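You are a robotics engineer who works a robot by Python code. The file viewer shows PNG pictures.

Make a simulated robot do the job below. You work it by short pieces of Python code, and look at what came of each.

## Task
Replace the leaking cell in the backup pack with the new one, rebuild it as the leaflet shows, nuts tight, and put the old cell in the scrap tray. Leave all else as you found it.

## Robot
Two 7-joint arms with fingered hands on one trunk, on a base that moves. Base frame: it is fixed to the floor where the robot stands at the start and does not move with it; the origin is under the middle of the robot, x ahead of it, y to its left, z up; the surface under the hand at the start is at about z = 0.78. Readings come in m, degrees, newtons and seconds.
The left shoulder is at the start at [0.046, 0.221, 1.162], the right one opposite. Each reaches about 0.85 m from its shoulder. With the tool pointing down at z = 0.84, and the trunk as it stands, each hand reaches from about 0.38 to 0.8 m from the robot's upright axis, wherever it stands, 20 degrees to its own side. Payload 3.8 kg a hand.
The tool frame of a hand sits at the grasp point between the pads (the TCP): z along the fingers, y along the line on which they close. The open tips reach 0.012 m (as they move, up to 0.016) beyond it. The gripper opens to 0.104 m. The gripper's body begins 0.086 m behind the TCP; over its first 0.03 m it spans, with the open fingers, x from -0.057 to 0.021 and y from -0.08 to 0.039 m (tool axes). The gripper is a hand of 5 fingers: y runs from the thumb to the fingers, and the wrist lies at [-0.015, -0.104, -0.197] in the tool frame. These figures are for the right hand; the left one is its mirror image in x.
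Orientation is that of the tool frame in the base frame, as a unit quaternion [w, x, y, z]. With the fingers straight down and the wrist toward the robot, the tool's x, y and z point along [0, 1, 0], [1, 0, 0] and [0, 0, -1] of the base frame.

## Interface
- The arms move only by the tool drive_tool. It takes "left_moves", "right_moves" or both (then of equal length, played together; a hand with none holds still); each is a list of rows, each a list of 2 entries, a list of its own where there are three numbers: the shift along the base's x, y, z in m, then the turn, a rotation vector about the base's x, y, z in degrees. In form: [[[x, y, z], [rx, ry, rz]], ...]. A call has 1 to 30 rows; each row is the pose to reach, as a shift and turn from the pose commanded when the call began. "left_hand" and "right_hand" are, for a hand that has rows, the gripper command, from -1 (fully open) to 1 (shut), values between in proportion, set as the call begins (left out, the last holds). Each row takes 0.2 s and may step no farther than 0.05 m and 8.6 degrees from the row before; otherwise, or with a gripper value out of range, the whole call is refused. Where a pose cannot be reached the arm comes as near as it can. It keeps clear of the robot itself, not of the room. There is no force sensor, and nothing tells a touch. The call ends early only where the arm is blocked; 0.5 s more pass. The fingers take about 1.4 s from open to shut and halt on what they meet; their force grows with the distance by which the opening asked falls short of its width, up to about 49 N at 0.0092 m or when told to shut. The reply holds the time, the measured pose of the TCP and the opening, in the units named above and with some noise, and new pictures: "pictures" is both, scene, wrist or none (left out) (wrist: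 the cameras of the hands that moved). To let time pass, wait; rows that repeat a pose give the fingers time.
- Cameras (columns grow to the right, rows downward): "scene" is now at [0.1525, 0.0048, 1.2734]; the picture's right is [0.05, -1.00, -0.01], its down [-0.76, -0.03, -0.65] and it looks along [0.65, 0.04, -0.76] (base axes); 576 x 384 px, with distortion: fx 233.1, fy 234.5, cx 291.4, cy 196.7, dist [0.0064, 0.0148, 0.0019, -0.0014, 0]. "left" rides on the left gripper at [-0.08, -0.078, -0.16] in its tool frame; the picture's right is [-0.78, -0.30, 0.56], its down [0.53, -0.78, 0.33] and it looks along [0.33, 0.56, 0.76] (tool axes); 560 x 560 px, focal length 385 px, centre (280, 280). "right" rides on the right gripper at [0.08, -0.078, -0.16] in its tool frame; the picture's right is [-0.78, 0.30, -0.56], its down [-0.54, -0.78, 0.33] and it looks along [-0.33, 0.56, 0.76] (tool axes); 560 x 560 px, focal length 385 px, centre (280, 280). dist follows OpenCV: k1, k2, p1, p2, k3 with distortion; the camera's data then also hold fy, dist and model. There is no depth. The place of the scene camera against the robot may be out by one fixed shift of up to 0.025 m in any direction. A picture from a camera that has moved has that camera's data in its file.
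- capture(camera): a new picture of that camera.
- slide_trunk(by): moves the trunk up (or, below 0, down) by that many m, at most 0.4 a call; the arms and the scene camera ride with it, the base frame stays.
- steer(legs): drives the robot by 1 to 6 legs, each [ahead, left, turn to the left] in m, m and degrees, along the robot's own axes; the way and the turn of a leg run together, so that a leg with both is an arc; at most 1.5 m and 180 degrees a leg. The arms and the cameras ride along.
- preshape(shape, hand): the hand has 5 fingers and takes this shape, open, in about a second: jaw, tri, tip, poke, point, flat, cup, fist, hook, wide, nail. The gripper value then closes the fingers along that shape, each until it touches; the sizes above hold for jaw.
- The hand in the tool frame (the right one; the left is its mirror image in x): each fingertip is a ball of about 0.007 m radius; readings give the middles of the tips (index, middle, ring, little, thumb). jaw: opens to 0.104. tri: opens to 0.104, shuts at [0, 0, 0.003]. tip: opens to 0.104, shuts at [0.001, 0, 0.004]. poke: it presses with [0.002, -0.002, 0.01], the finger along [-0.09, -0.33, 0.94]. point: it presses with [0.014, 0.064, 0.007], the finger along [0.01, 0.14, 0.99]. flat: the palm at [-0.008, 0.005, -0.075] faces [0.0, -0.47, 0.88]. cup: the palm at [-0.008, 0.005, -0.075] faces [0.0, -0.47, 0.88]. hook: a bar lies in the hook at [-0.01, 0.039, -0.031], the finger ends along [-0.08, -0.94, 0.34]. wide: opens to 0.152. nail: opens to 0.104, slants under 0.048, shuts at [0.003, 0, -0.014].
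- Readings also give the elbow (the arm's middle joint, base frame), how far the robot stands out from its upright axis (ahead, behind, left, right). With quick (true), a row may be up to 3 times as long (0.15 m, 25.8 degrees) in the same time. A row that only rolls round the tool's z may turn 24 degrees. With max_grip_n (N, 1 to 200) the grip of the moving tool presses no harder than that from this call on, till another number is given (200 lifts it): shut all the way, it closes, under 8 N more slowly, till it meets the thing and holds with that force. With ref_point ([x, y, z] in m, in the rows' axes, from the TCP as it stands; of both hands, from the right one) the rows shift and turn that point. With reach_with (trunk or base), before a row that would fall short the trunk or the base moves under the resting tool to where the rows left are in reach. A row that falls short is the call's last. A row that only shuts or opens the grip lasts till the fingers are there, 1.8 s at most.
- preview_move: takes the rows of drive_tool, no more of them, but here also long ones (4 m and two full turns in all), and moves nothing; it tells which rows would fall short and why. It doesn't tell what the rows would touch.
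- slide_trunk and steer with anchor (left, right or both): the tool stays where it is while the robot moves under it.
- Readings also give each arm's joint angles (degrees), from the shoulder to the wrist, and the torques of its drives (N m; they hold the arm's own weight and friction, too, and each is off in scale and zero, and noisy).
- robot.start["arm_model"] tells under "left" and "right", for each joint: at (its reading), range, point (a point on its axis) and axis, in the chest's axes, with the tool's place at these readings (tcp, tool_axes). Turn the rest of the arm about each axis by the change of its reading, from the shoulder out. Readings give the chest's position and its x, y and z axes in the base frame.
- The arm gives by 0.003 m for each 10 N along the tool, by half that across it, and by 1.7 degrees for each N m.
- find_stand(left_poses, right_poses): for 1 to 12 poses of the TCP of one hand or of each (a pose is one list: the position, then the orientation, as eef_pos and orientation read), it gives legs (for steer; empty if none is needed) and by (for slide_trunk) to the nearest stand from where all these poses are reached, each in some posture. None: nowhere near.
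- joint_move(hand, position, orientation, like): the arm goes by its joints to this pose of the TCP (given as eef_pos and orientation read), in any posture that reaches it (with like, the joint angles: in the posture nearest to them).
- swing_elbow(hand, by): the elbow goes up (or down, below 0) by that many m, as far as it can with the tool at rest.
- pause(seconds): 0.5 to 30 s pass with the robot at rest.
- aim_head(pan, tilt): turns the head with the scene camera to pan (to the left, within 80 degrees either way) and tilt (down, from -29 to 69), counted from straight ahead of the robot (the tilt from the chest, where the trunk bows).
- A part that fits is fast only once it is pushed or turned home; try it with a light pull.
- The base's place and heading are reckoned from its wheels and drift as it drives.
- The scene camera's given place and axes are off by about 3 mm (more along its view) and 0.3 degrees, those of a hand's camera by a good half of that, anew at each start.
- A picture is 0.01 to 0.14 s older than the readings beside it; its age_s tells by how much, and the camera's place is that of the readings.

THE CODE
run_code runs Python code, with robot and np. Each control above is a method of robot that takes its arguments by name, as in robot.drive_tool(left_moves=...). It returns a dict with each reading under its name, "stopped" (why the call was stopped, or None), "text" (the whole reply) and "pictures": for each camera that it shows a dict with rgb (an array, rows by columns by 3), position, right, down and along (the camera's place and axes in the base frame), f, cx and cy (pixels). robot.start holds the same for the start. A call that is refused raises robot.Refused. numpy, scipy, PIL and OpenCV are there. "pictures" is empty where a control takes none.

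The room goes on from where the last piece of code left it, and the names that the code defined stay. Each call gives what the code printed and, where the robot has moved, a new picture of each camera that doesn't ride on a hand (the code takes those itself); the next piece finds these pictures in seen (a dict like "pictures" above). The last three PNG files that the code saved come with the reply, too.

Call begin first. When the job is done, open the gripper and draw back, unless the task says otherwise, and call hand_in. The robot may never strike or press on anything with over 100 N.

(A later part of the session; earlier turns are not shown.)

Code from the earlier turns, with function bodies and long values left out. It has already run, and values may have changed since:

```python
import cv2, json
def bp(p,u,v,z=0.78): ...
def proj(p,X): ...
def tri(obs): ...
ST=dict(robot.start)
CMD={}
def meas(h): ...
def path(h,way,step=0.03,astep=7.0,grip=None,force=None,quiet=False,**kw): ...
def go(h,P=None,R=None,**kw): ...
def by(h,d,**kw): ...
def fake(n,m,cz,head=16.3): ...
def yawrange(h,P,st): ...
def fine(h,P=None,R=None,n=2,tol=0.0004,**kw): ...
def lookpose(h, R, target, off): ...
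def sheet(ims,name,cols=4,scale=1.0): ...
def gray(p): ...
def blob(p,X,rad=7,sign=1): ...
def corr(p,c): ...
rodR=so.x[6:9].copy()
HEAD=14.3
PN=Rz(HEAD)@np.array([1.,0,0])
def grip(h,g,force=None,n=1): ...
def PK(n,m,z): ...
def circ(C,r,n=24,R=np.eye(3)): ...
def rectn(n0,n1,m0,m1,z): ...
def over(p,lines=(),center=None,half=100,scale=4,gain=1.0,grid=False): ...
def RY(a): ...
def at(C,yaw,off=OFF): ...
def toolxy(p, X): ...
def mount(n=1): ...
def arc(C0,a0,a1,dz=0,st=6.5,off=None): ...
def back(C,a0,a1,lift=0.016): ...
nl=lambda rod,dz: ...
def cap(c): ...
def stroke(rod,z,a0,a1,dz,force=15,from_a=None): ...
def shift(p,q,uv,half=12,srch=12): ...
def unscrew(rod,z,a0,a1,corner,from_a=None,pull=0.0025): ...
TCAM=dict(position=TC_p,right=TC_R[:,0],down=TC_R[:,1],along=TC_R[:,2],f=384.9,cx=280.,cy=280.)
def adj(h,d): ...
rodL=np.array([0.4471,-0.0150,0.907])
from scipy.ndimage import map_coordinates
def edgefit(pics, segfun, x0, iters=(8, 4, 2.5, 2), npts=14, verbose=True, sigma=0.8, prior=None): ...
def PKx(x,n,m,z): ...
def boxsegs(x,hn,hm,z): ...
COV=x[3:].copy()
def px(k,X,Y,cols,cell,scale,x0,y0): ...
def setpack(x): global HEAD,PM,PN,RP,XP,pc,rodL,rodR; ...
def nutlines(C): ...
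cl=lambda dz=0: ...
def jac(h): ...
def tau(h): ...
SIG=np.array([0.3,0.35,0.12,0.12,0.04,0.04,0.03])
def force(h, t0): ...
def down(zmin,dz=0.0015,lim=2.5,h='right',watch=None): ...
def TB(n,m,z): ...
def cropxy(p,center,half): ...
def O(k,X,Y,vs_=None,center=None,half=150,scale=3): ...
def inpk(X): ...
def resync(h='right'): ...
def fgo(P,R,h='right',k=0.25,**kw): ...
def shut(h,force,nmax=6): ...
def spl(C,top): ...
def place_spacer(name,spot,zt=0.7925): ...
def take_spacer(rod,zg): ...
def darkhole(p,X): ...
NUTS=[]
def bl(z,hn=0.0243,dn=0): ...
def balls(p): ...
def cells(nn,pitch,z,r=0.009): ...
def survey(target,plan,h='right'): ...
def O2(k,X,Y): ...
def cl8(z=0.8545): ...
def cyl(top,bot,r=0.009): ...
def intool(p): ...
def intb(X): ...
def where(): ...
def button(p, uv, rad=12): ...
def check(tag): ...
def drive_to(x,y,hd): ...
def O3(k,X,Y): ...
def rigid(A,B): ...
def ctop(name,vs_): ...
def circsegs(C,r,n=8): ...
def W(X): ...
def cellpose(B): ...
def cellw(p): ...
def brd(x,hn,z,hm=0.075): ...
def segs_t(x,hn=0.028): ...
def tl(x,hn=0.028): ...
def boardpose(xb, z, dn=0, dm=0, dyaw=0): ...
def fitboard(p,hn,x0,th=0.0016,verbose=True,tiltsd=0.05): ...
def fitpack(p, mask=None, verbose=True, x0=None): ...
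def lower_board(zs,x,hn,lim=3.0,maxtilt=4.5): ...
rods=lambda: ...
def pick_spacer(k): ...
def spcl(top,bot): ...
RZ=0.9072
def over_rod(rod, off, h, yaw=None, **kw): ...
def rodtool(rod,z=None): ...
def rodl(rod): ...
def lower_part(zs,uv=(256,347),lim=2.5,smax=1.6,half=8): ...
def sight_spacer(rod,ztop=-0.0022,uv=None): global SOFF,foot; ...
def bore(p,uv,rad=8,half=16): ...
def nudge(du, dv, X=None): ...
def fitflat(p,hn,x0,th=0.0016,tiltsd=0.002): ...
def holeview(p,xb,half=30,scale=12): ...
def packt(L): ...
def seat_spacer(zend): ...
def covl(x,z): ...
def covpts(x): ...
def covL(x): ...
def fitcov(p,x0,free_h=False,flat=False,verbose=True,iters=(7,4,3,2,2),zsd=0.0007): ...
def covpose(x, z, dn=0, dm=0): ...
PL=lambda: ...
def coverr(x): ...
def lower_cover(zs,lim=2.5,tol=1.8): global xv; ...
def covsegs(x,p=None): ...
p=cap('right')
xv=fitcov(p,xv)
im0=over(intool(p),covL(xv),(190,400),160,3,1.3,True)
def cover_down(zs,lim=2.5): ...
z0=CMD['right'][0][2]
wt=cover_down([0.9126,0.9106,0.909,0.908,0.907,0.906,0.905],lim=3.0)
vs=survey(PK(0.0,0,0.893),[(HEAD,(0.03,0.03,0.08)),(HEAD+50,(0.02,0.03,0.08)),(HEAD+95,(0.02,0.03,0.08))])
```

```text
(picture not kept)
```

```python
NN=[W(n)*[1,1,0]+[0,0,0.796] for n in NUTS]; cen=np.mean(NN,0)
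fgo(CMD['right'][0]*[1,1,0]+[0,0,0.98],RY(HEAD+60),quiet=True); fgo([cen[0],cen[1],0.98],RY(HEAD+60),quiet=True)
vn=survey(cen,[(HEAD+90,(0.03,0.01,0.09)),(HEAD+45,(0.03,0.01,0.09)),(HEAD,(0.03,0.01,0.09))])
sheet([over(p,sum([nutlines(n) for n in NN],[]),cen,100,4,1.6,True) for p in vn],'a.png',2)
for i,n in enumerate(NN):
    ob=[(p,*blob(p,n,rad=7,sign=-1)) for p in vn]; Y,res=tri(ob); Z=np.array([bp(*o,0.796) for o in ob]); print(i,Y,res,Z.mean(0),Z.std(0),n)
```

```text
0 [ 0.5365 -0.2489  0.7962] [0.0014 0.0004 0.001 ] [ 0.5366 -0.2489  0.796 ] [0.0009 0.0006 0.    ] [ 0.535  -0.2499  0.796 ]
1 [ 0.5582 -0.314   0.7962] [0.0019 0.0008 0.0011] [ 0.5583 -0.3141  0.796 ] [0.001  0.0009 0.    ] [ 0.5566 -0.3142  0.796 ]
at 1339 s; pictures: scene, a.png
```

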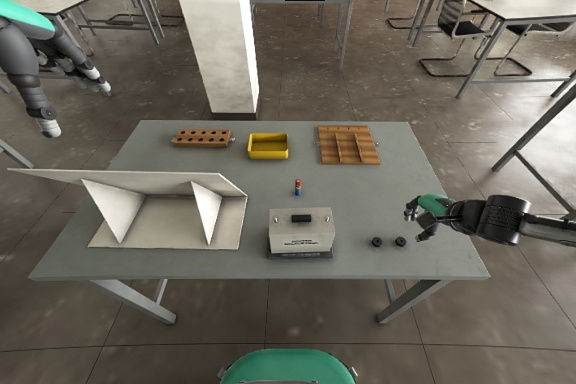

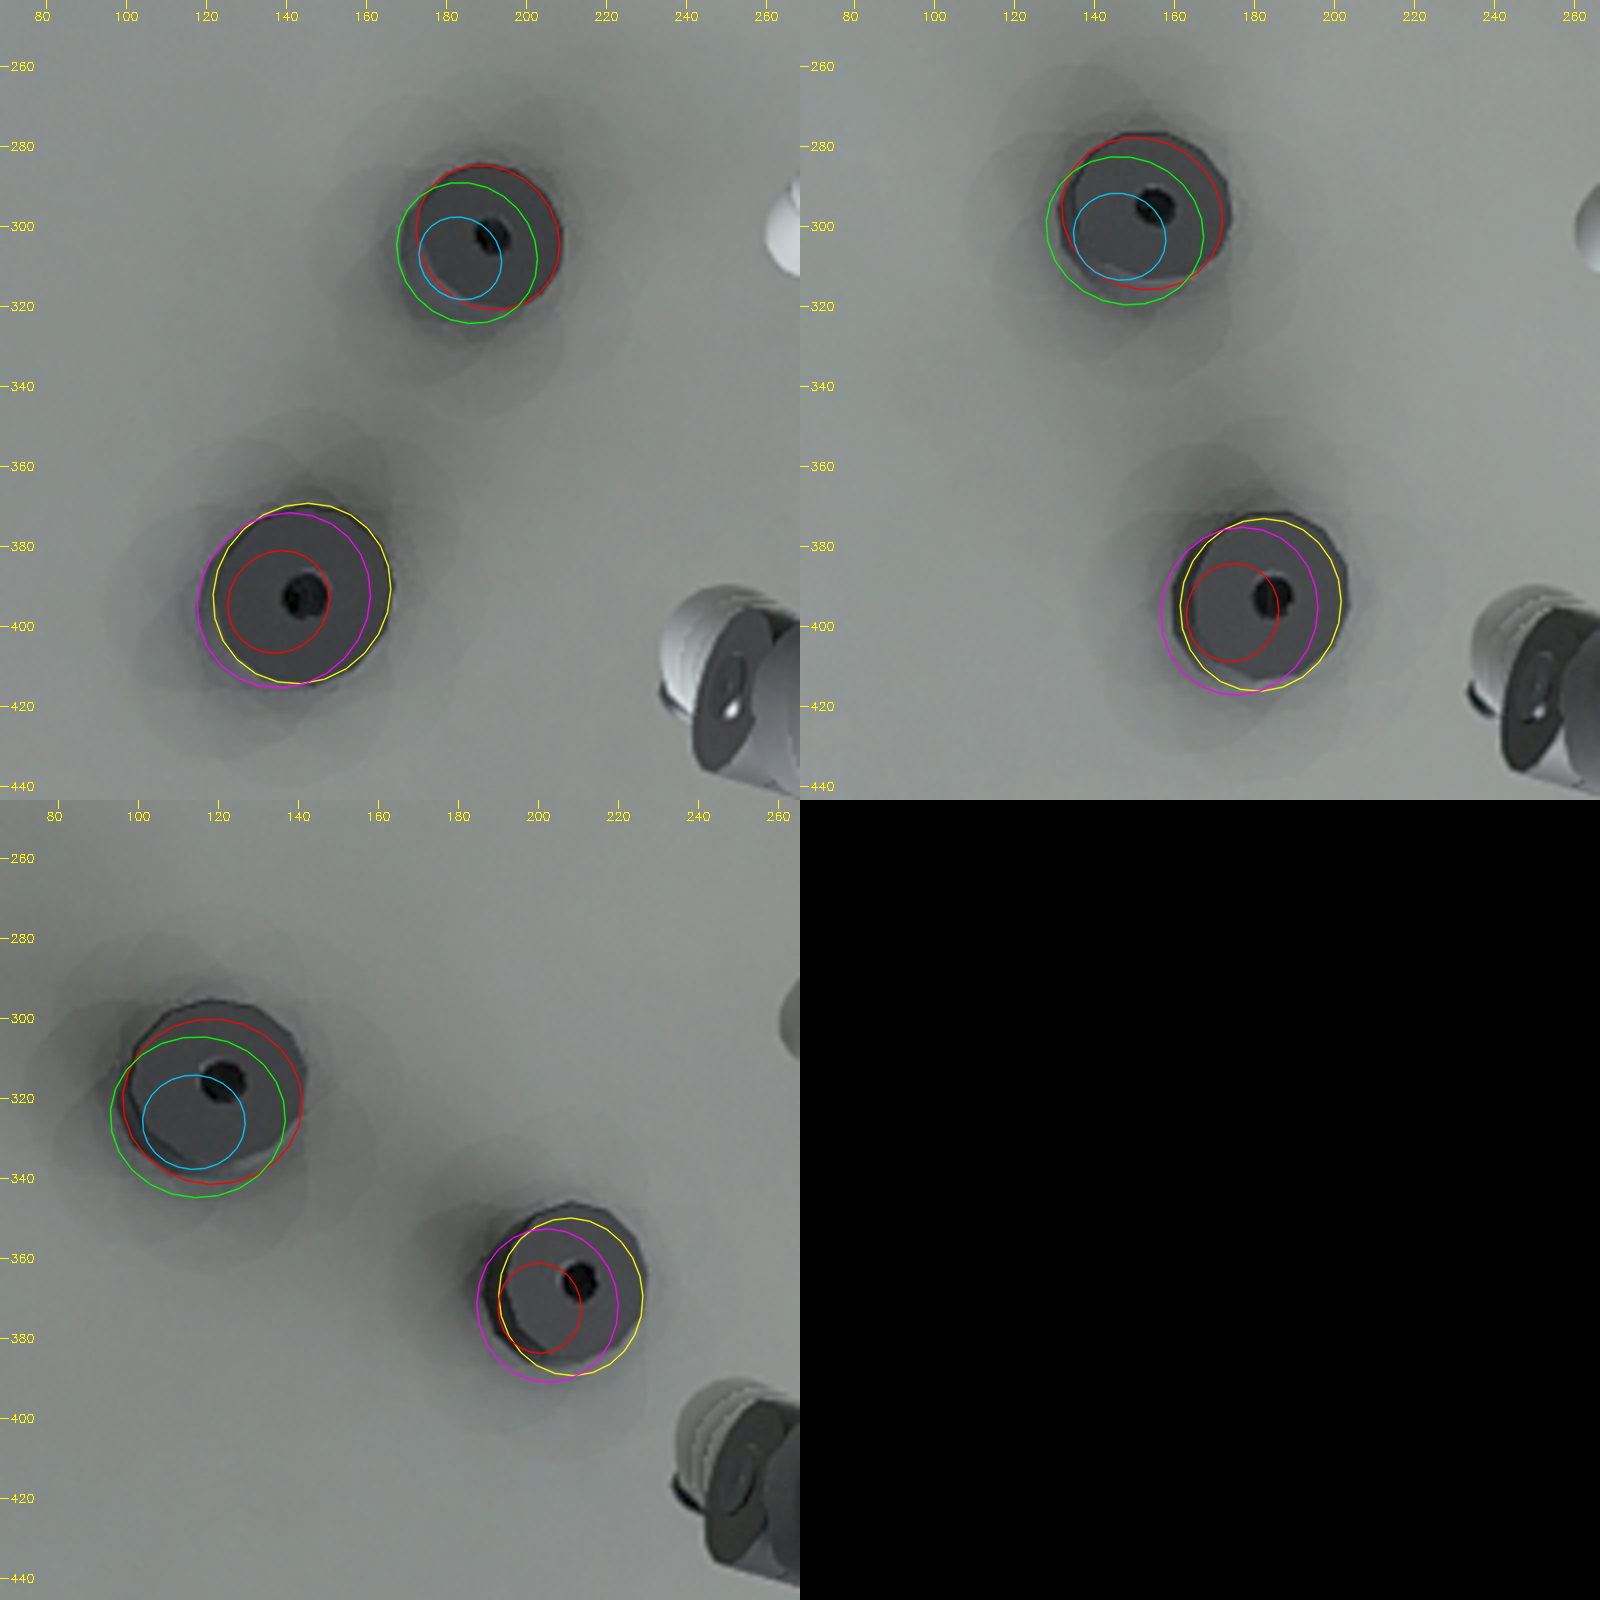

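```python
NN=[np.array([0.5366,-0.2489,0.796]),np.array([0.5583,-0.3141,0.796])]
def pick_nut(N,yaw):
    fgo(*at([N[0],N[1],max(0.86,CMD['right'][0][2])],yaw,OFFN),quiet=True)
    fgo(*at([N[0],N[1],0.815],yaw,OFFN),step=0.025,quiet=True)
    fgo(*at([N[0],N[1],0.7945],yaw,OFFN),step=0.007); a=cap('right')
    shut('right',8); b=cap('right')
    by('right',[0,0,0.006],step=0.003,quiet=True); by('right',[0,0,0.05],step=0.015,quiet=True); d=cap('right'); print(ST['right_fingertips'])
    return [a,b,d]
OFFN=np.array([-0.0005,0.0,0])
pn=pick_nut(NN[0],HEAD)
def nutL(top,R=np.eye(3)): return [circ(top,0.0135,R=R),circ(top+R[:,2]*0.010,0.0135,R=R),circ(top,0.0032,R=R)]
ims=[]
for p in pn:
    q=blob(dict(TCAM,rgb=p['rgb']),[0,0,-0.0015],rad=7,sign=-1); t=bp(TCAM,*q,-0.0015); print(q,t)
    ims.append(over(intool(p),nutL(t),(270,352),45,7,1.9,True))
sheet(ims,'a.png',3)
```

```text
right at [ 0.5371 -0.2489  0.7945] err [ 0.6581 -0.4744  0.    ] aerr [-0.3  0.   0.1] w 0.0407 q [67.4, 61.4, -113.0, 104.2, 12.8, -39.1, 89.6]
shut 1 0.0211 [[0.0085, 0.0195, 0.0042], [-0.0079, 0.0183, 0.0039], [-0.0246, -0.0065, -0.0642], [-0.0357, -0.0069, -0.0695], [0.0006, -0.0162, 0.0027]]
[[0.0085, 0.0195, 0.0042], [-0.0079, 0.0183, 0.0039], [-0.0252, -0.0058, -0.0651], [-0.0376, -0.0052, -0.0706], [0.0006, -0.0162, 0.0027]]
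(np.float64(270.1621927793922), np.float64(349.31127173324137)) [ 0.0025  0.0006 -0.0015]
(np.float64(274.06904283105655), np.float64(349.251184615029)) [ 0.0005  0.0017 -0.0015]
(np.float64(274.3946657663741), np.float64(349.43234301147874)) [ 0.0003  0.0017 -0.0015]
at 1347 s; pictures: scene, a.png
```

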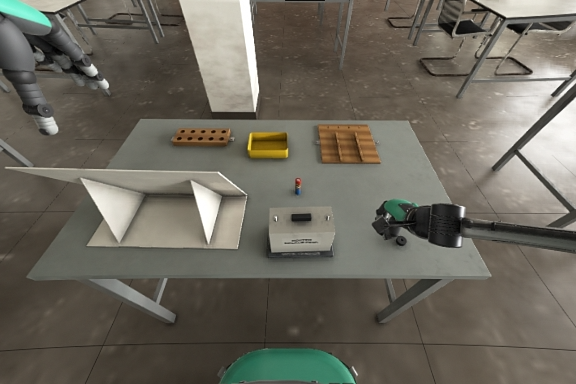

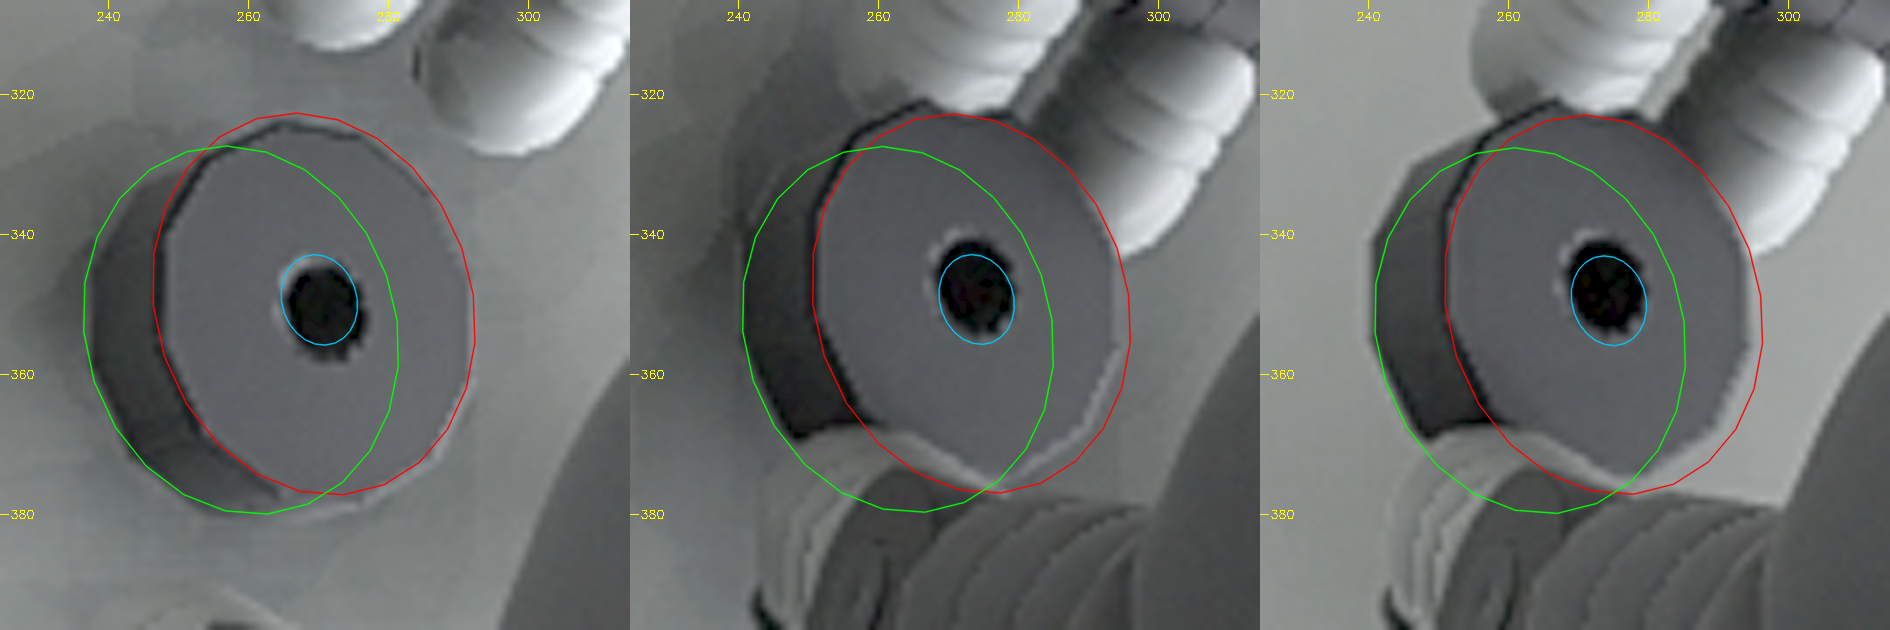

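```python
def nutbore(p,uv=(274,349)):
    u,v=int(round(uv[0])),int(round(uv[1])); h=14; g=p['rgb'][v-h:v+h+1,u-h:u+h+1].astype(np.float32).mean(2)
    g=cv2.resize(g,None,fx=4,fy=4,interpolation=cv2.INTER_CUBIC); hi=np.median(g); lo=g[24:-24,24:-24].min()
    m=(g<(lo+hi)/2).astype(np.uint8); n,lab,stt,cen=cv2.connectedComponentsWithStats(m,connectivity=4)
    c=[((cen[i]+0.5)/4-0.5+[u-h,v-h],stt[i,4]/16) for i in range(1,n) if 40<stt[i,4]/16<200]
    return min(c,key=lambda a:np.linalg.norm(a[0]-uv))[0] if c else None
print([nutbore(p) for p in pn])
fgo(CMD['right'][0]*[1,1,0]+[0,0,0.96],RY(HEAD),quiet=True)
ZT=-0.0015
NOFF=bp(TCAM,*nutbore(cap('right')),ZT); foot=NOFF+[0,0,0.015]
over_rod(rodR,foot,0.036,quiet=True)
ims=[]; SG=[]
for yaw in (HEAD,100,180):
    if yaw!=HEAD: path('right',arc(np.array([rodR[0],rodR[1],RZ+0.036]),last,yaw,off=foot),quiet=True)
    last=yaw
    over_rod(rodR,foot,0.036,yaw=yaw); p=cap('right'); print(nutbore(p)); SG.append((p,CMD['right']))
    ims.append(over(intool(p),rodl(rodR)[:2]+nutL(NOFF)[1:],(236,362),26,12,1.3,True))
sheet(ims,'a.png',3)
```

```text
[array([271.1255, 351.179 ]), array([273.892 , 347.4035]), array([273.9555, 347.4201])]
right at [ 0.4973 -0.099   0.957 ] err [-0.261  -0.9584  0.3   ] aerr [ 0.1  0.2 -0. ] w 0.0219 q [84.0, 47.9, -106.0, 121.3, 35.5, -68.3, 87.5]
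[274.6095 348.4907]
right at [ 0.5009 -0.0994  0.9564] err [-0.105  -0.4465 -0.3   ] aerr [ 0.6  0.2 -0.2] w 0.0209 q [89.3, 50.6, -108.6, 100.0, 114.5, -41.3, -49.9]
[273.9533 348.7681]
right at [ 0.5016 -0.0946  0.9561] err [-0.8335  1.152  -0.6   ] aerr [-0.2  0.  -0.3] w 0.0209 q [84.6, 22.8, -102.1, 64.7, 121.6, -94.2, -123.7]
[273.153  348.1141]
at 1357 s; pictures: scene, a.png
```

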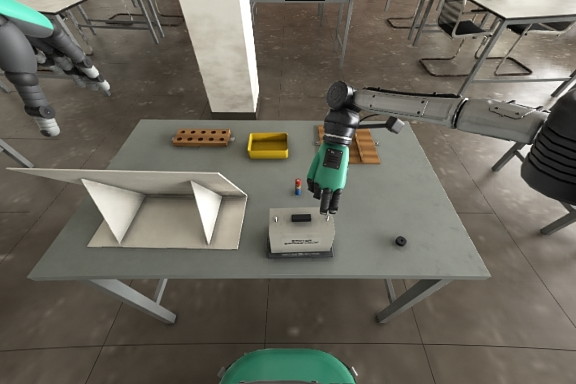

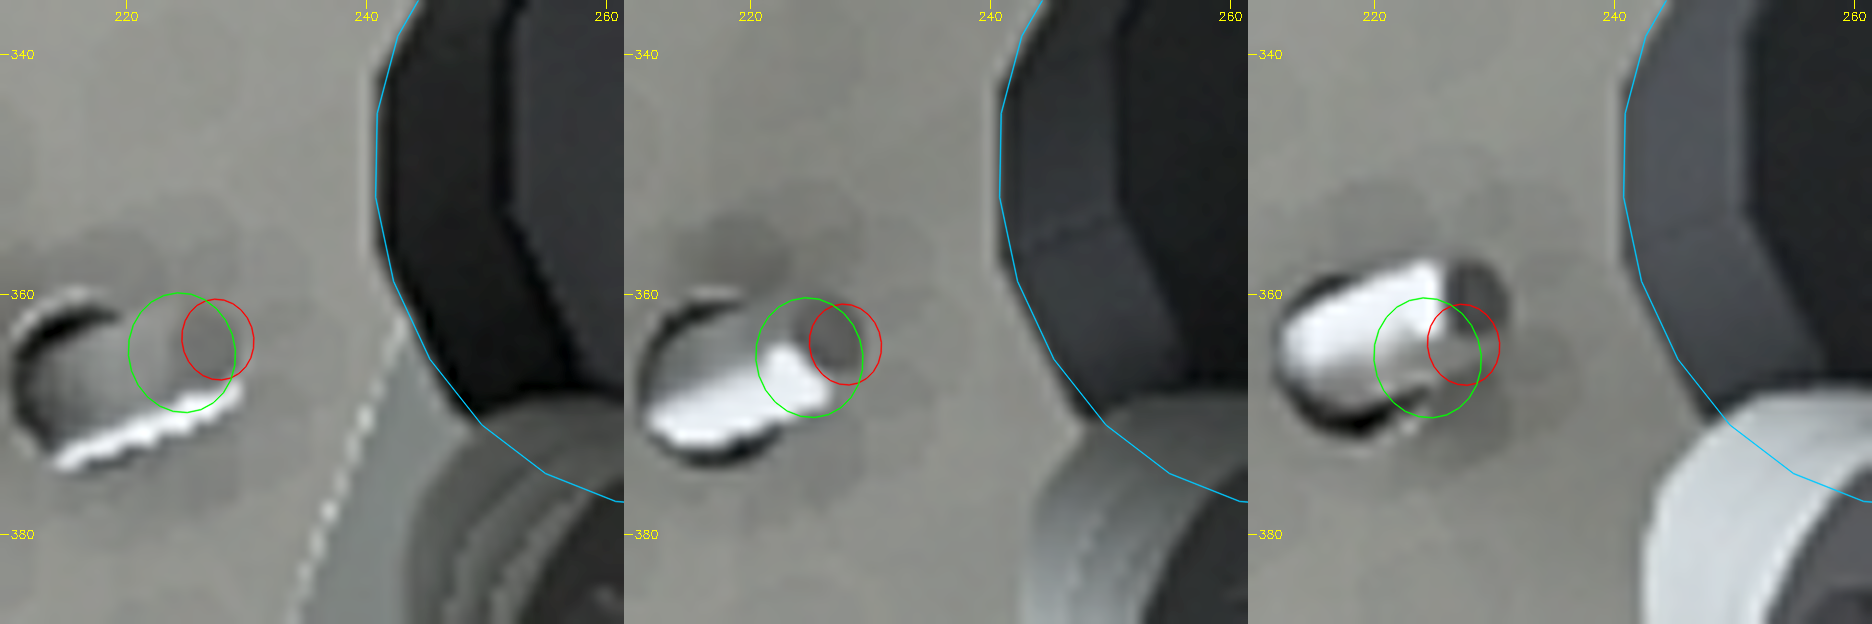

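```python
def rodfrom(sg,uv):
    p,(P,R)=sg; zt=P[2]-RZ; return P+R@bp(TCAM,*uv,zt)
CR=np.array([rodfrom(s_,uv) for s_,uv in zip(SG,[(226.4,364.2),(226.5,363.2),(228.5,360.4)])]); YS=np.array([HEAD,100,180])
print([(inpk(c_)-[0,-0.065,0])[:2]*1000 for c_ in CR])
def cen_at(CT,yaw): return np.array([np.interp(yaw,YS,CT[:,0]),np.interp(yaw,YS,CT[:,1]),0])
NOFF=bp(TCAM,*nutbore(cap('right')),ZT); foot=NOFF+[0,0,0.015]
over_rod(cen_at(CR,180),foot,0.022,yaw=180,step=0.007); p=cap('right'); L=rodl(cen_at(CR,180))
im=[over(intool(p),L[:2]+nutL(NOFF)[1:],(246,358),36,12,1.3,True)]
over_rod(cen_at(CR,180),foot,0.003,yaw=180,step=0.006); p=cap('right'); L=rodl(cen_at(CR,180)); print(nutbore(p),proj(TCAM,NOFF))
im.append(over(intool(p),L+nutL(NOFF)[1:],(256,358),36,12,1.5,True)); sheet(im,'a.png',2)
```

```text
[array([-0.6089,  0.6478]), array([-1.0893,  0.255 ]), array([-2.37  ,  0.4334])]
right at [ 0.4998 -0.0952  0.9418] err [ 0.4108  0.4753 -0.9   ] aerr [-0.2 -0.1 -0.3] w 0.0209 q [83.1, 22.6, -102.2, 64.5, 120.7, -93.0, -124.2]
right at [ 0.4991 -0.0953  0.9234] err [-0.2892  0.3753 -0.3   ] aerr [0.1 0.1 0. ] w 0.0209 q [81.0, 21.7, -102.3, 62.5, 119.6, -92.1, -125.8]
[273.4646 348.2202] [273.1407 348.1211]
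at 1359 s; pictures: scene, a.png
```

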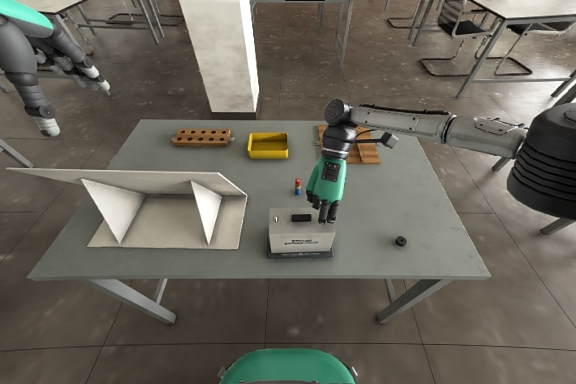

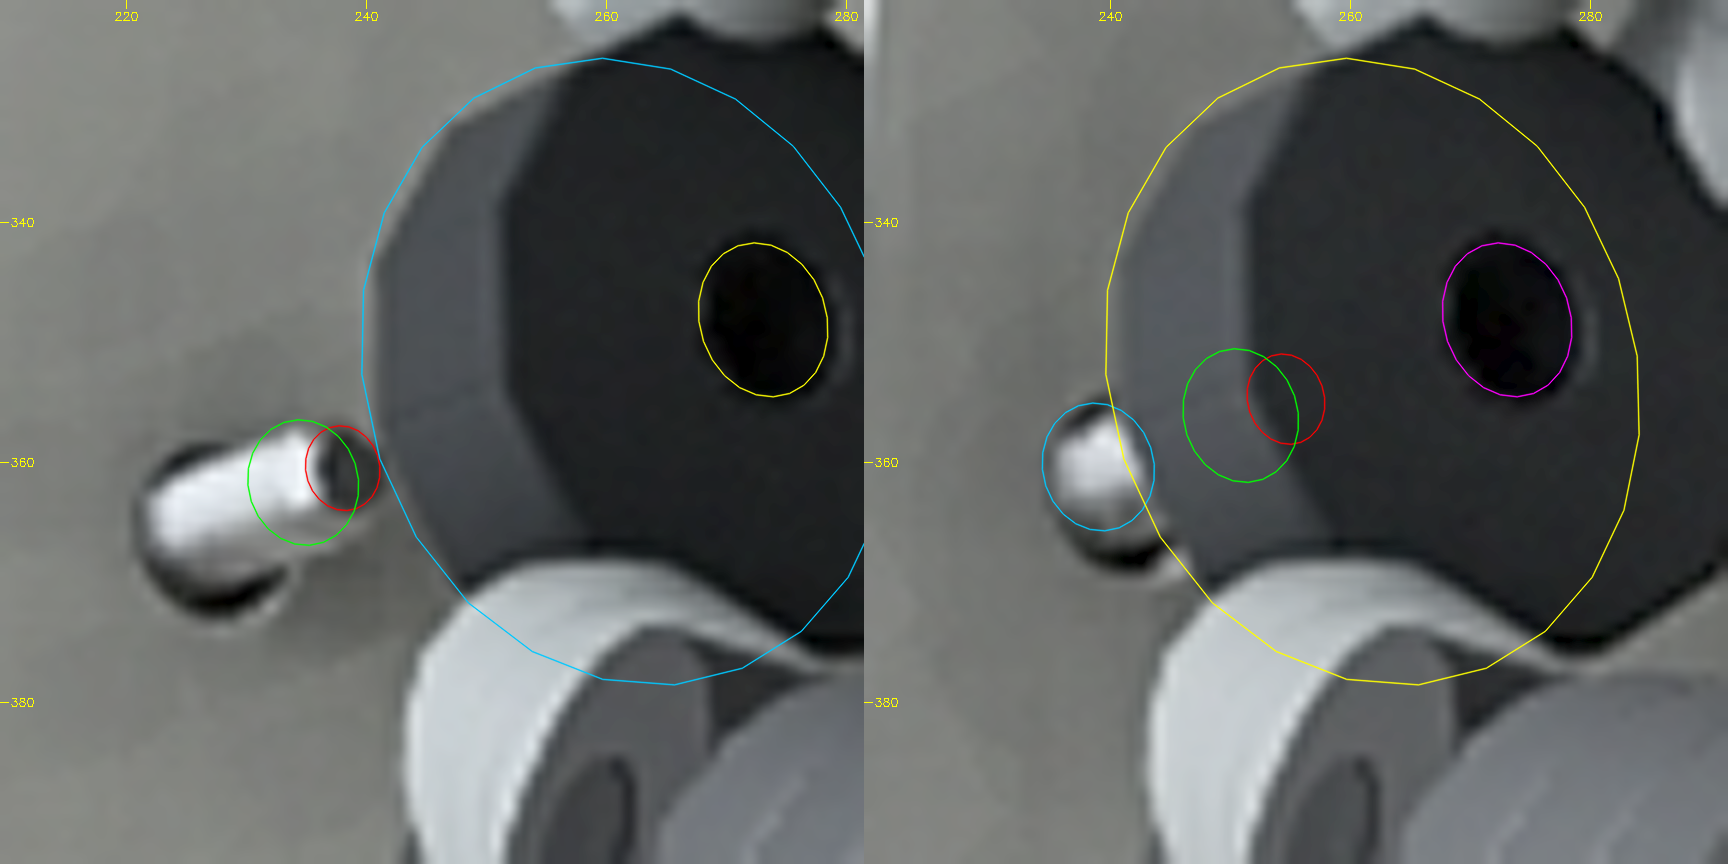

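```python
print(SIG)
z0=CMD['right'][0][2]
ok,wt=lower_part(z0-0.0015*np.arange(1,11),uv=(256,340),smax=2.0,lim=2.5,half=12)
sheet([over(x,[],(268,352),36,6,1.9,True) for x in wt],'a.png',4)
```

```text
[0.3  0.35 0.12 0.12 0.04 0.04 0.03]
0.9221 F [-0.1 -0.1 -0.3] shift [-0.  0.] 1.0 0.0209
0.9206 F [-0.4  0.2 -0.8] shift [0.3 0.1] 0.99 0.0209
0.9191 F [-0.7  0.5 -1.1] shift [ 0.3 -0. ] 0.99 0.0209
0.9176 F [-0.5  0.3 -0.4] shift [0.2 0. ] 0.99 0.0209
0.9161 F [-1.   0.2 -0.9] shift [0.2 0.2] 0.99 0.0205
0.9146 F [0.3 0.  0.9] shift [0.2 0.5] 0.97 0.021
0.9131 F [-0.1  0.1 -0.2] shift [0.2 0.3] 0.97 0.021
0.9116 F [-0.3  0.7 -0.5] shift [-0.   0.6] 0.96 0.021
0.9101 F [-1.8  1.4 -2.3] shift [-1.2  0.8] 0.96 0.021
0.9086 F [-0.8  0.7 -3.2] shift [-1.   0.9] 0.96 0.021
halt
at 1365 s; pictures: scene, a.png
```

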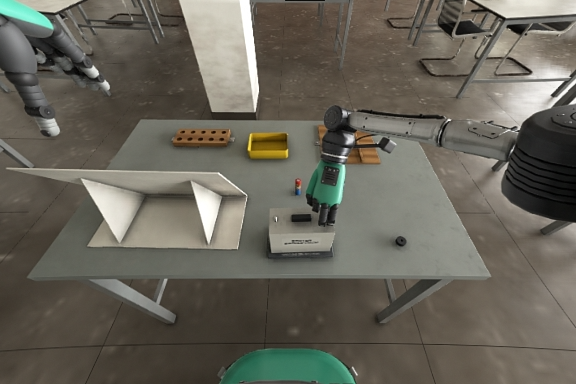

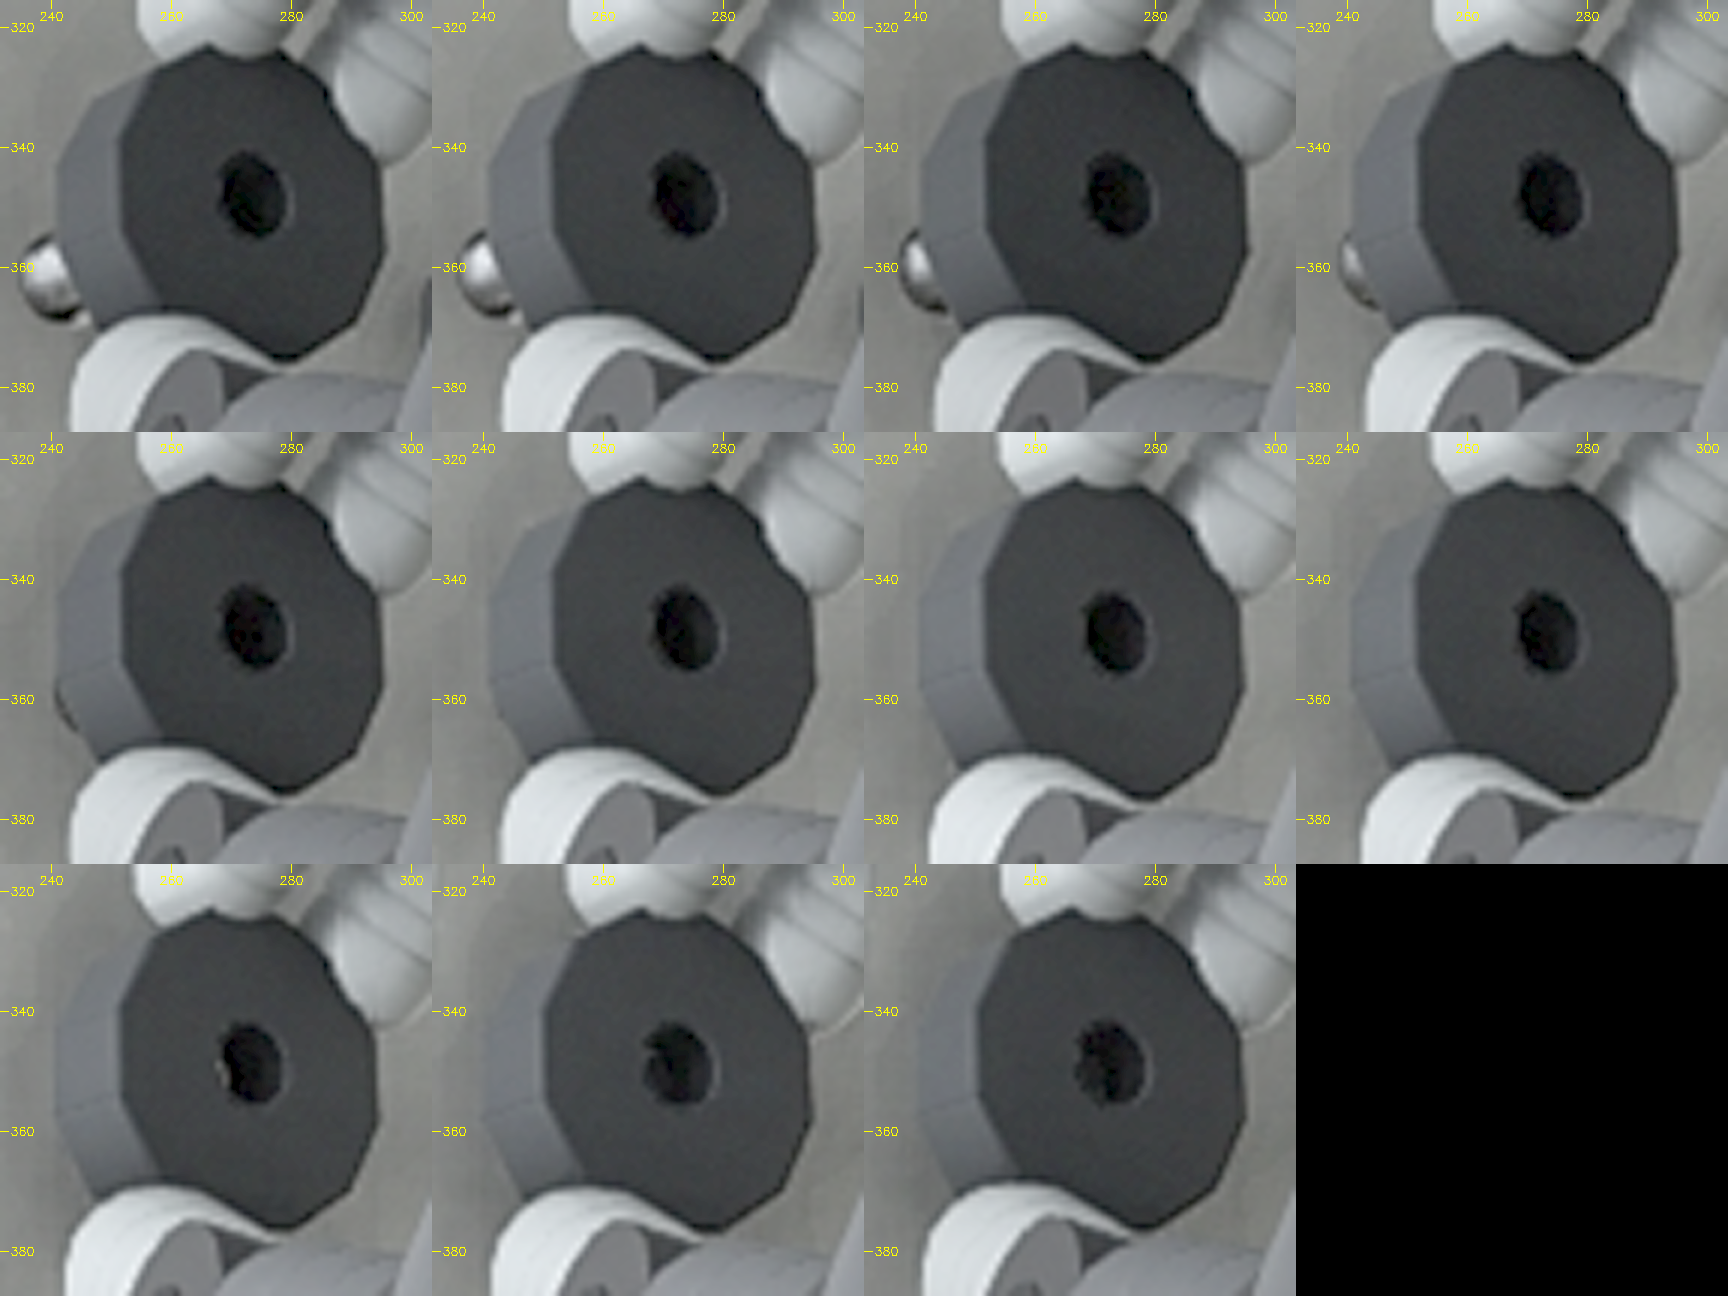

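```python
NOFF=bp(TCAM,*nutbore(cap('right')),ZT); print(NOFF)
NO=NOFF*[1,1,0]
def npose(CT,yaw,z): return at(cen_at(CT,yaw)+[0,0,z],yaw,NO)
def narc(CT,a0,a1,z0,z1,st=6.5):
    n=int(abs(a1-a0)/st)+1; return [npose(CT,a0+(a1-a0)*i/n,z0+(z1-z0)*i/n) for i in range(1,n+1)]
def tips(): return np.array(ST['right_fingertips'])[[0,1,4]].round(4).tolist()
grip('right',1,force=12,n=1)
go('right',*npose(CR,180,0.9088),quiet=True); p0=cap('right'); print(tips())
path('right',narc(CR,180,100,0.9088,0.9086)); p1=cap('right'); print(tips())
path('right',narc(CR,100,12,0.9086,0.9083)); p2=cap('right'); print(tips()); t0=tau('right')
grip('right',0.2,n=2); p3=cap('right'); print('F',-force('right',t0).round(1),tau('right')-t0)
sheet([over(x,[],(270,350),40,6,1.9,True) for x in (p0,p1,p2,p3)]+[over(p3,cl(),(230,350),120,2,1.2)],'a.png',4)
print([nutbore(p) for p in (p0,p1,p2,p3)])
```

```text
[ 0.0013  0.0015 -0.0015]
[[0.0085, 0.0173, 0.0024], [-0.009, 0.0171, 0.0037], [-0.0002, -0.018, 0.003]]
right at [ 0.4974 -0.0965  0.9099] err [-2.877   1.3123  1.3   ] aerr [0.2 0.1 0.3] w 0.0212 q [84.2, 48.0, -109.4, 96.0, 114.3, -37.9, -53.9]
[[0.0085, 0.0173, 0.0024], [-0.009, 0.0171, 0.0037], [0.0002, -0.018, 0.0029]]
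right at [ 0.4979 -0.0973  0.9107] err [0.0233 0.4002 2.4   ] aerr [ 0.3 -0.1  0. ] w 0.0221 q [73.9, 44.7, -102.4, 116.6, 28.0, -72.1, 93.2]
[[0.0085, 0.0173, 0.0024], [-0.009, 0.0171, 0.0037], [0.0002, -0.018, 0.0029]]
F [ 1.2 -2.1 -1.1] [ 1.05 -1.96  0.65  0.88  0.08  0.54  0.04]
[array([273.185 , 348.4534]), array([274.6683, 349.9204]), array([275.4505, 349.5818]), array([275.5113, 349.1666])]
at 1374 s; pictures: scene, a.png
```

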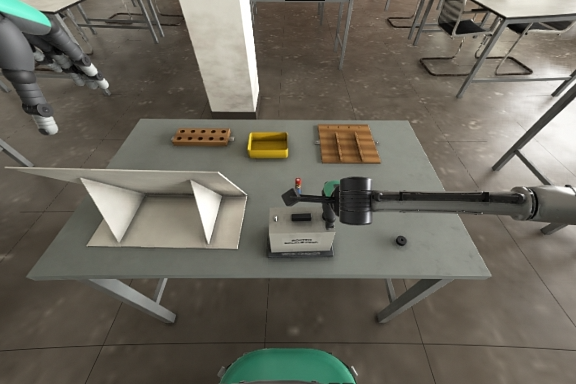

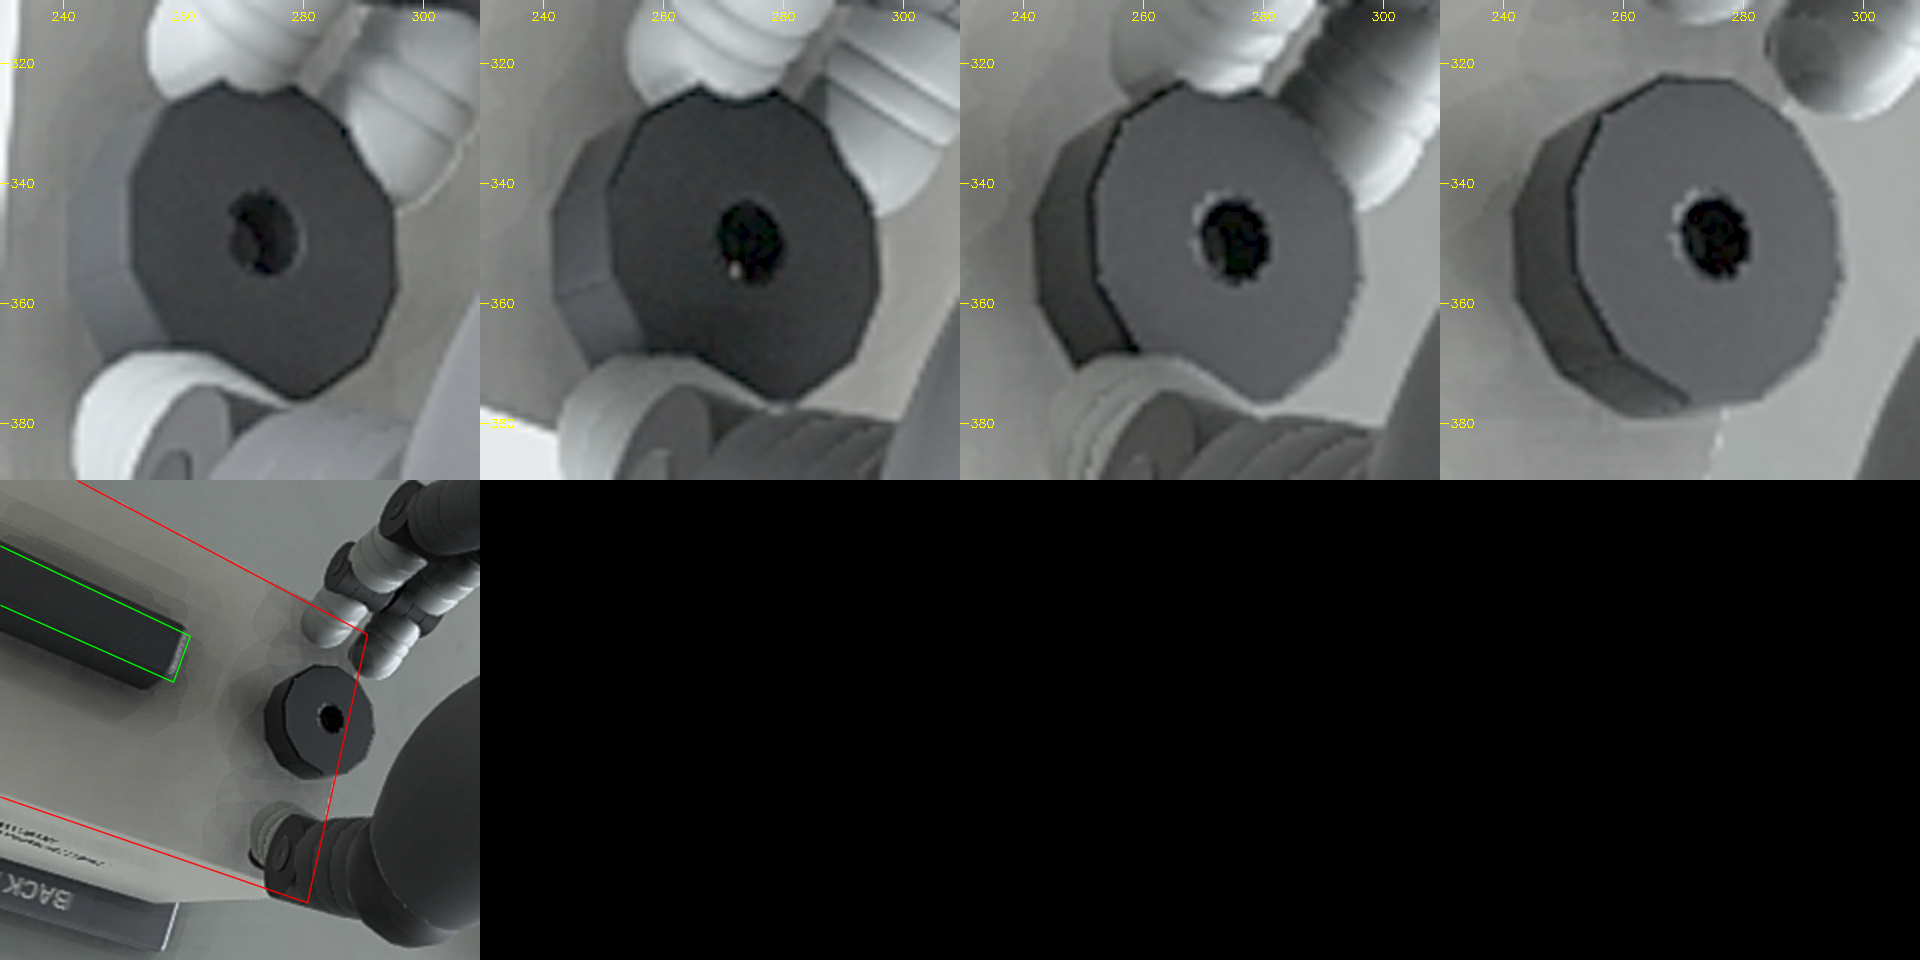

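```python
def nutfit(p,zt,x0=None,mask=None):
    # centre and turn of the twelve-sided nut in the tool frame
    q=intool(p); b=nutbore(p,proj(TCAM,[0,0.001,zt])); c=bp(TCAM,*b,zt)
    G=cv2.GaussianBlur(np.log(p['rgb'].astype(np.float32).mean(2)+12),(0,0),0.7)
    best=None; sc=[]
    for a in np.arange(0,30,0.5):
        ang=np.radians(a+30*np.arange(13)); V=c+0.0134*np.stack([np.cos(ang),np.sin(ang),0*ang],1); t=np.linspace(0.05,0.95,8)
        X=np.concatenate([V[i]+np.outer(t,V[i+1]-V[i]) for i in range(12)]); rr=X-c; rr/=np.linalg.norm(rr,axis=1)[:,None]
        ui=proj(TCAM,X-0.0004*rr); uo=proj(TCAM,X+0.0004*rr)
        g=np.abs(map_coordinates(G,[uo[:,1],uo[:,0]],order=1)-map_coordinates(G,[ui[:,1],ui[:,0]],order=1)); sc.append(g.sum())
    sc=np.array(sc); ph=np.angle((sc*np.exp(2j*np.pi*np.arange(60)/60)).sum())
    return c,(np.degrees(ph)/12)%30
print([nutfit(p,-0.0022)[1].round(1) for p in (p0,p1,p2,p3)])
ZN=0.9115
def calib(CT,z,ztop,yaws,a_now):
    out=[]
    for y in yaws:
        if abs(y-a_now)>1: path('right',narc(CT,a_now,y,z,z,st=8.3),astep=8.5,quiet=True)
        a_now=y; p=cap('right'); P,R=CMD['right']; b=nutbore(p,proj(TCAM,NO+[0,0,z-ztop])); X=P+R@bp(TCAM,*b,z-ztop); out.append(X)
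        print(y,b.round(1),((X-cen_at(CT,y))[:2]*1000).round(2),'meas err',((meas('right')[0]-P)*1000).round(1))
    return np.array(out)
go('right',*npose(CR,12,0.9225),quiet=True)
Y5=np.array([12,55,100,140,180]); C5=calib(CR,0.9225,ZN,Y5,12)
print([(inpk(c_)-[0,-0.065,0])[:2].round(4)*1000 for c_ in C5])
```

```text
[np.float64(20.2), np.float64(15.6), np.float64(17.9), np.float64(18.9)]
12 [261.7 354.8] [ 0.3  -1.39] meas err [-0.3  0.3  0.4]
55 [259.5 354.1] [-0.09 -0.3 ] meas err [0.2 1.4 0.1]
100 [259.7 353.3] [0.02 0.17] meas err [-0.1 -0.3  0.4]
140 [258.1 354.5] [ 0.32 -1.03] meas err [-0.1  0.9  0.6]
180 [257.1 355.1] [ 1.48 -0.98] meas err [-1.  -0.8  0.7]
[array([-0.8, -0.8]), array([-1. ,  0.2]), array([-1. ,  0.4]), array([-1.8, -0.7]), array([-1.3, -1. ])]
at 1381 s; pictures: scene
```

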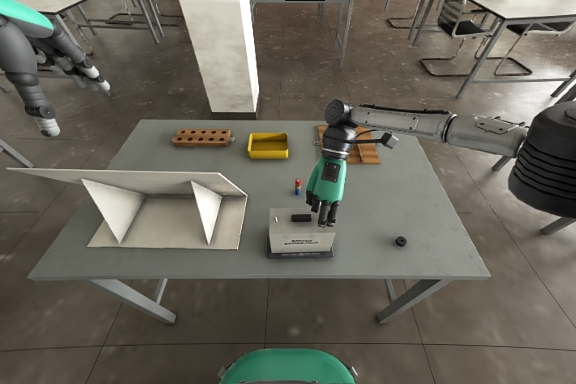

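```python
YS=Y5; CR=C5; NO=np.array([0.0003,0.0013,0])
def packfit(p,x0=None):
    # the cover's top outline, placed by the commanded pose
    P,R=CMD['right']; Rc=R@np.stack([TCAM['right'],TCAM['down'],TCAM['along']],1)
    q=dict(TCAM,rgb=p['rgb'],position=P+R@TCAM['position'],right=Rc[:,0],down=Rc[:,1],along=Rc[:,2],mask=M4)
    x=edgefit([q],lambda x,p:boxsegs(x,COV[0],COV[1],0.8927)+boxsegs(x,0.052,0.089,0.7895),XP if x0 is None else x0,npts=30,verbose=False,iters=(6,3,2,2))
    return np.r_[inpk(np.array([x[0],x[1],0]))[:2]*1000,np.degrees(x[2])-HEAD].round(2),q,x
M4=np.zeros((560,560),np.uint8)
cv2.fillPoly(M4,[np.array([[225,400],[232,330],[248,300],[255,260],[290,225],[380,190],[560,190],[560,560],[400,560],[375,450],[345,470],[300,472],[228,440]])],1); M4=M4.astype(bool)
TURN={'R':168,'L':0}
def screw(key,CT,z,force=12,a0=180,a1=10,chunks=2,slipmax=7):
    # from above the nut at a0, open: one stroke, and back to above the nut
    go('right',*npose(CT,a0,z),step=0.008,quiet=True)
    grip('right',1,force=force,n=2); p=cap('right'); _,ph0=nutfit(p,-0.002); ps=[p]; ok=True; A=np.linspace(a0,a1,chunks+1); Z=z-0.001*(a0-A)/360; log=[]; ph=ph0; tot=0
    for i in range(chunks):
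        path('right',narc(CT,A[i],A[i+1],Z[i],Z[i+1]),quiet=True); p=cap('right'); ps.append(p); _,ph1=nutfit(p,-0.002)
        d=(ph1-ph+15)%30-15; ph=ph1; tot+=d; pf=packfit(p)[0]; TURN[key]+=A[i]-A[i+1]
        log.append((round(A[i+1]),round(d,1),ST['right_width'],pf.tolist()))
        if abs(d)>slipmax or abs(pf[2]-PY0)>1.5 or ST['right_width']<0.018: ok=False; break
    print(key,'turned',round(TURN[key]),'z',round(z,4),log)
    a=A[i+1]; grip('right',0.2,n=2); ps.append(cap('right'))
    if ok: path('right',[npose(CT,a,z+0.014)]+narc(CT,a,a0,z+0.014,z+0.014,st=8.3),astep=8.5,quiet=True)
    return ok,ps,a
PY0=packfit(cap('right'))[0][2]; print(PY0,packfit(p3)[0])
allp=[]
for k in range(3):
    z=0.9098-0.001*TURN['R']/360
    ok,ps,aN=screw('R',CR,z); allp+=ps
    if not ok: break
sheet([over(x,[],(272,350),36,6,1.9,True) for x in allp],'a.png',4)
```

```text
-0.08 [-1.03  1.14  1.35]
R turned 338 z 0.9093 [(95, np.float64(3.8), 0.0215, [0.16, 1.59, 0.52]), (10, np.float64(-5.5), 0.0208, [0.33, -6.04, 1.05])]
R turned 423 z 0.9089 [(95, np.float64(8.4), 0.0218, [-0.31, -0.54, 0.82])]
at 1405 s; pictures: scene, a.png
```

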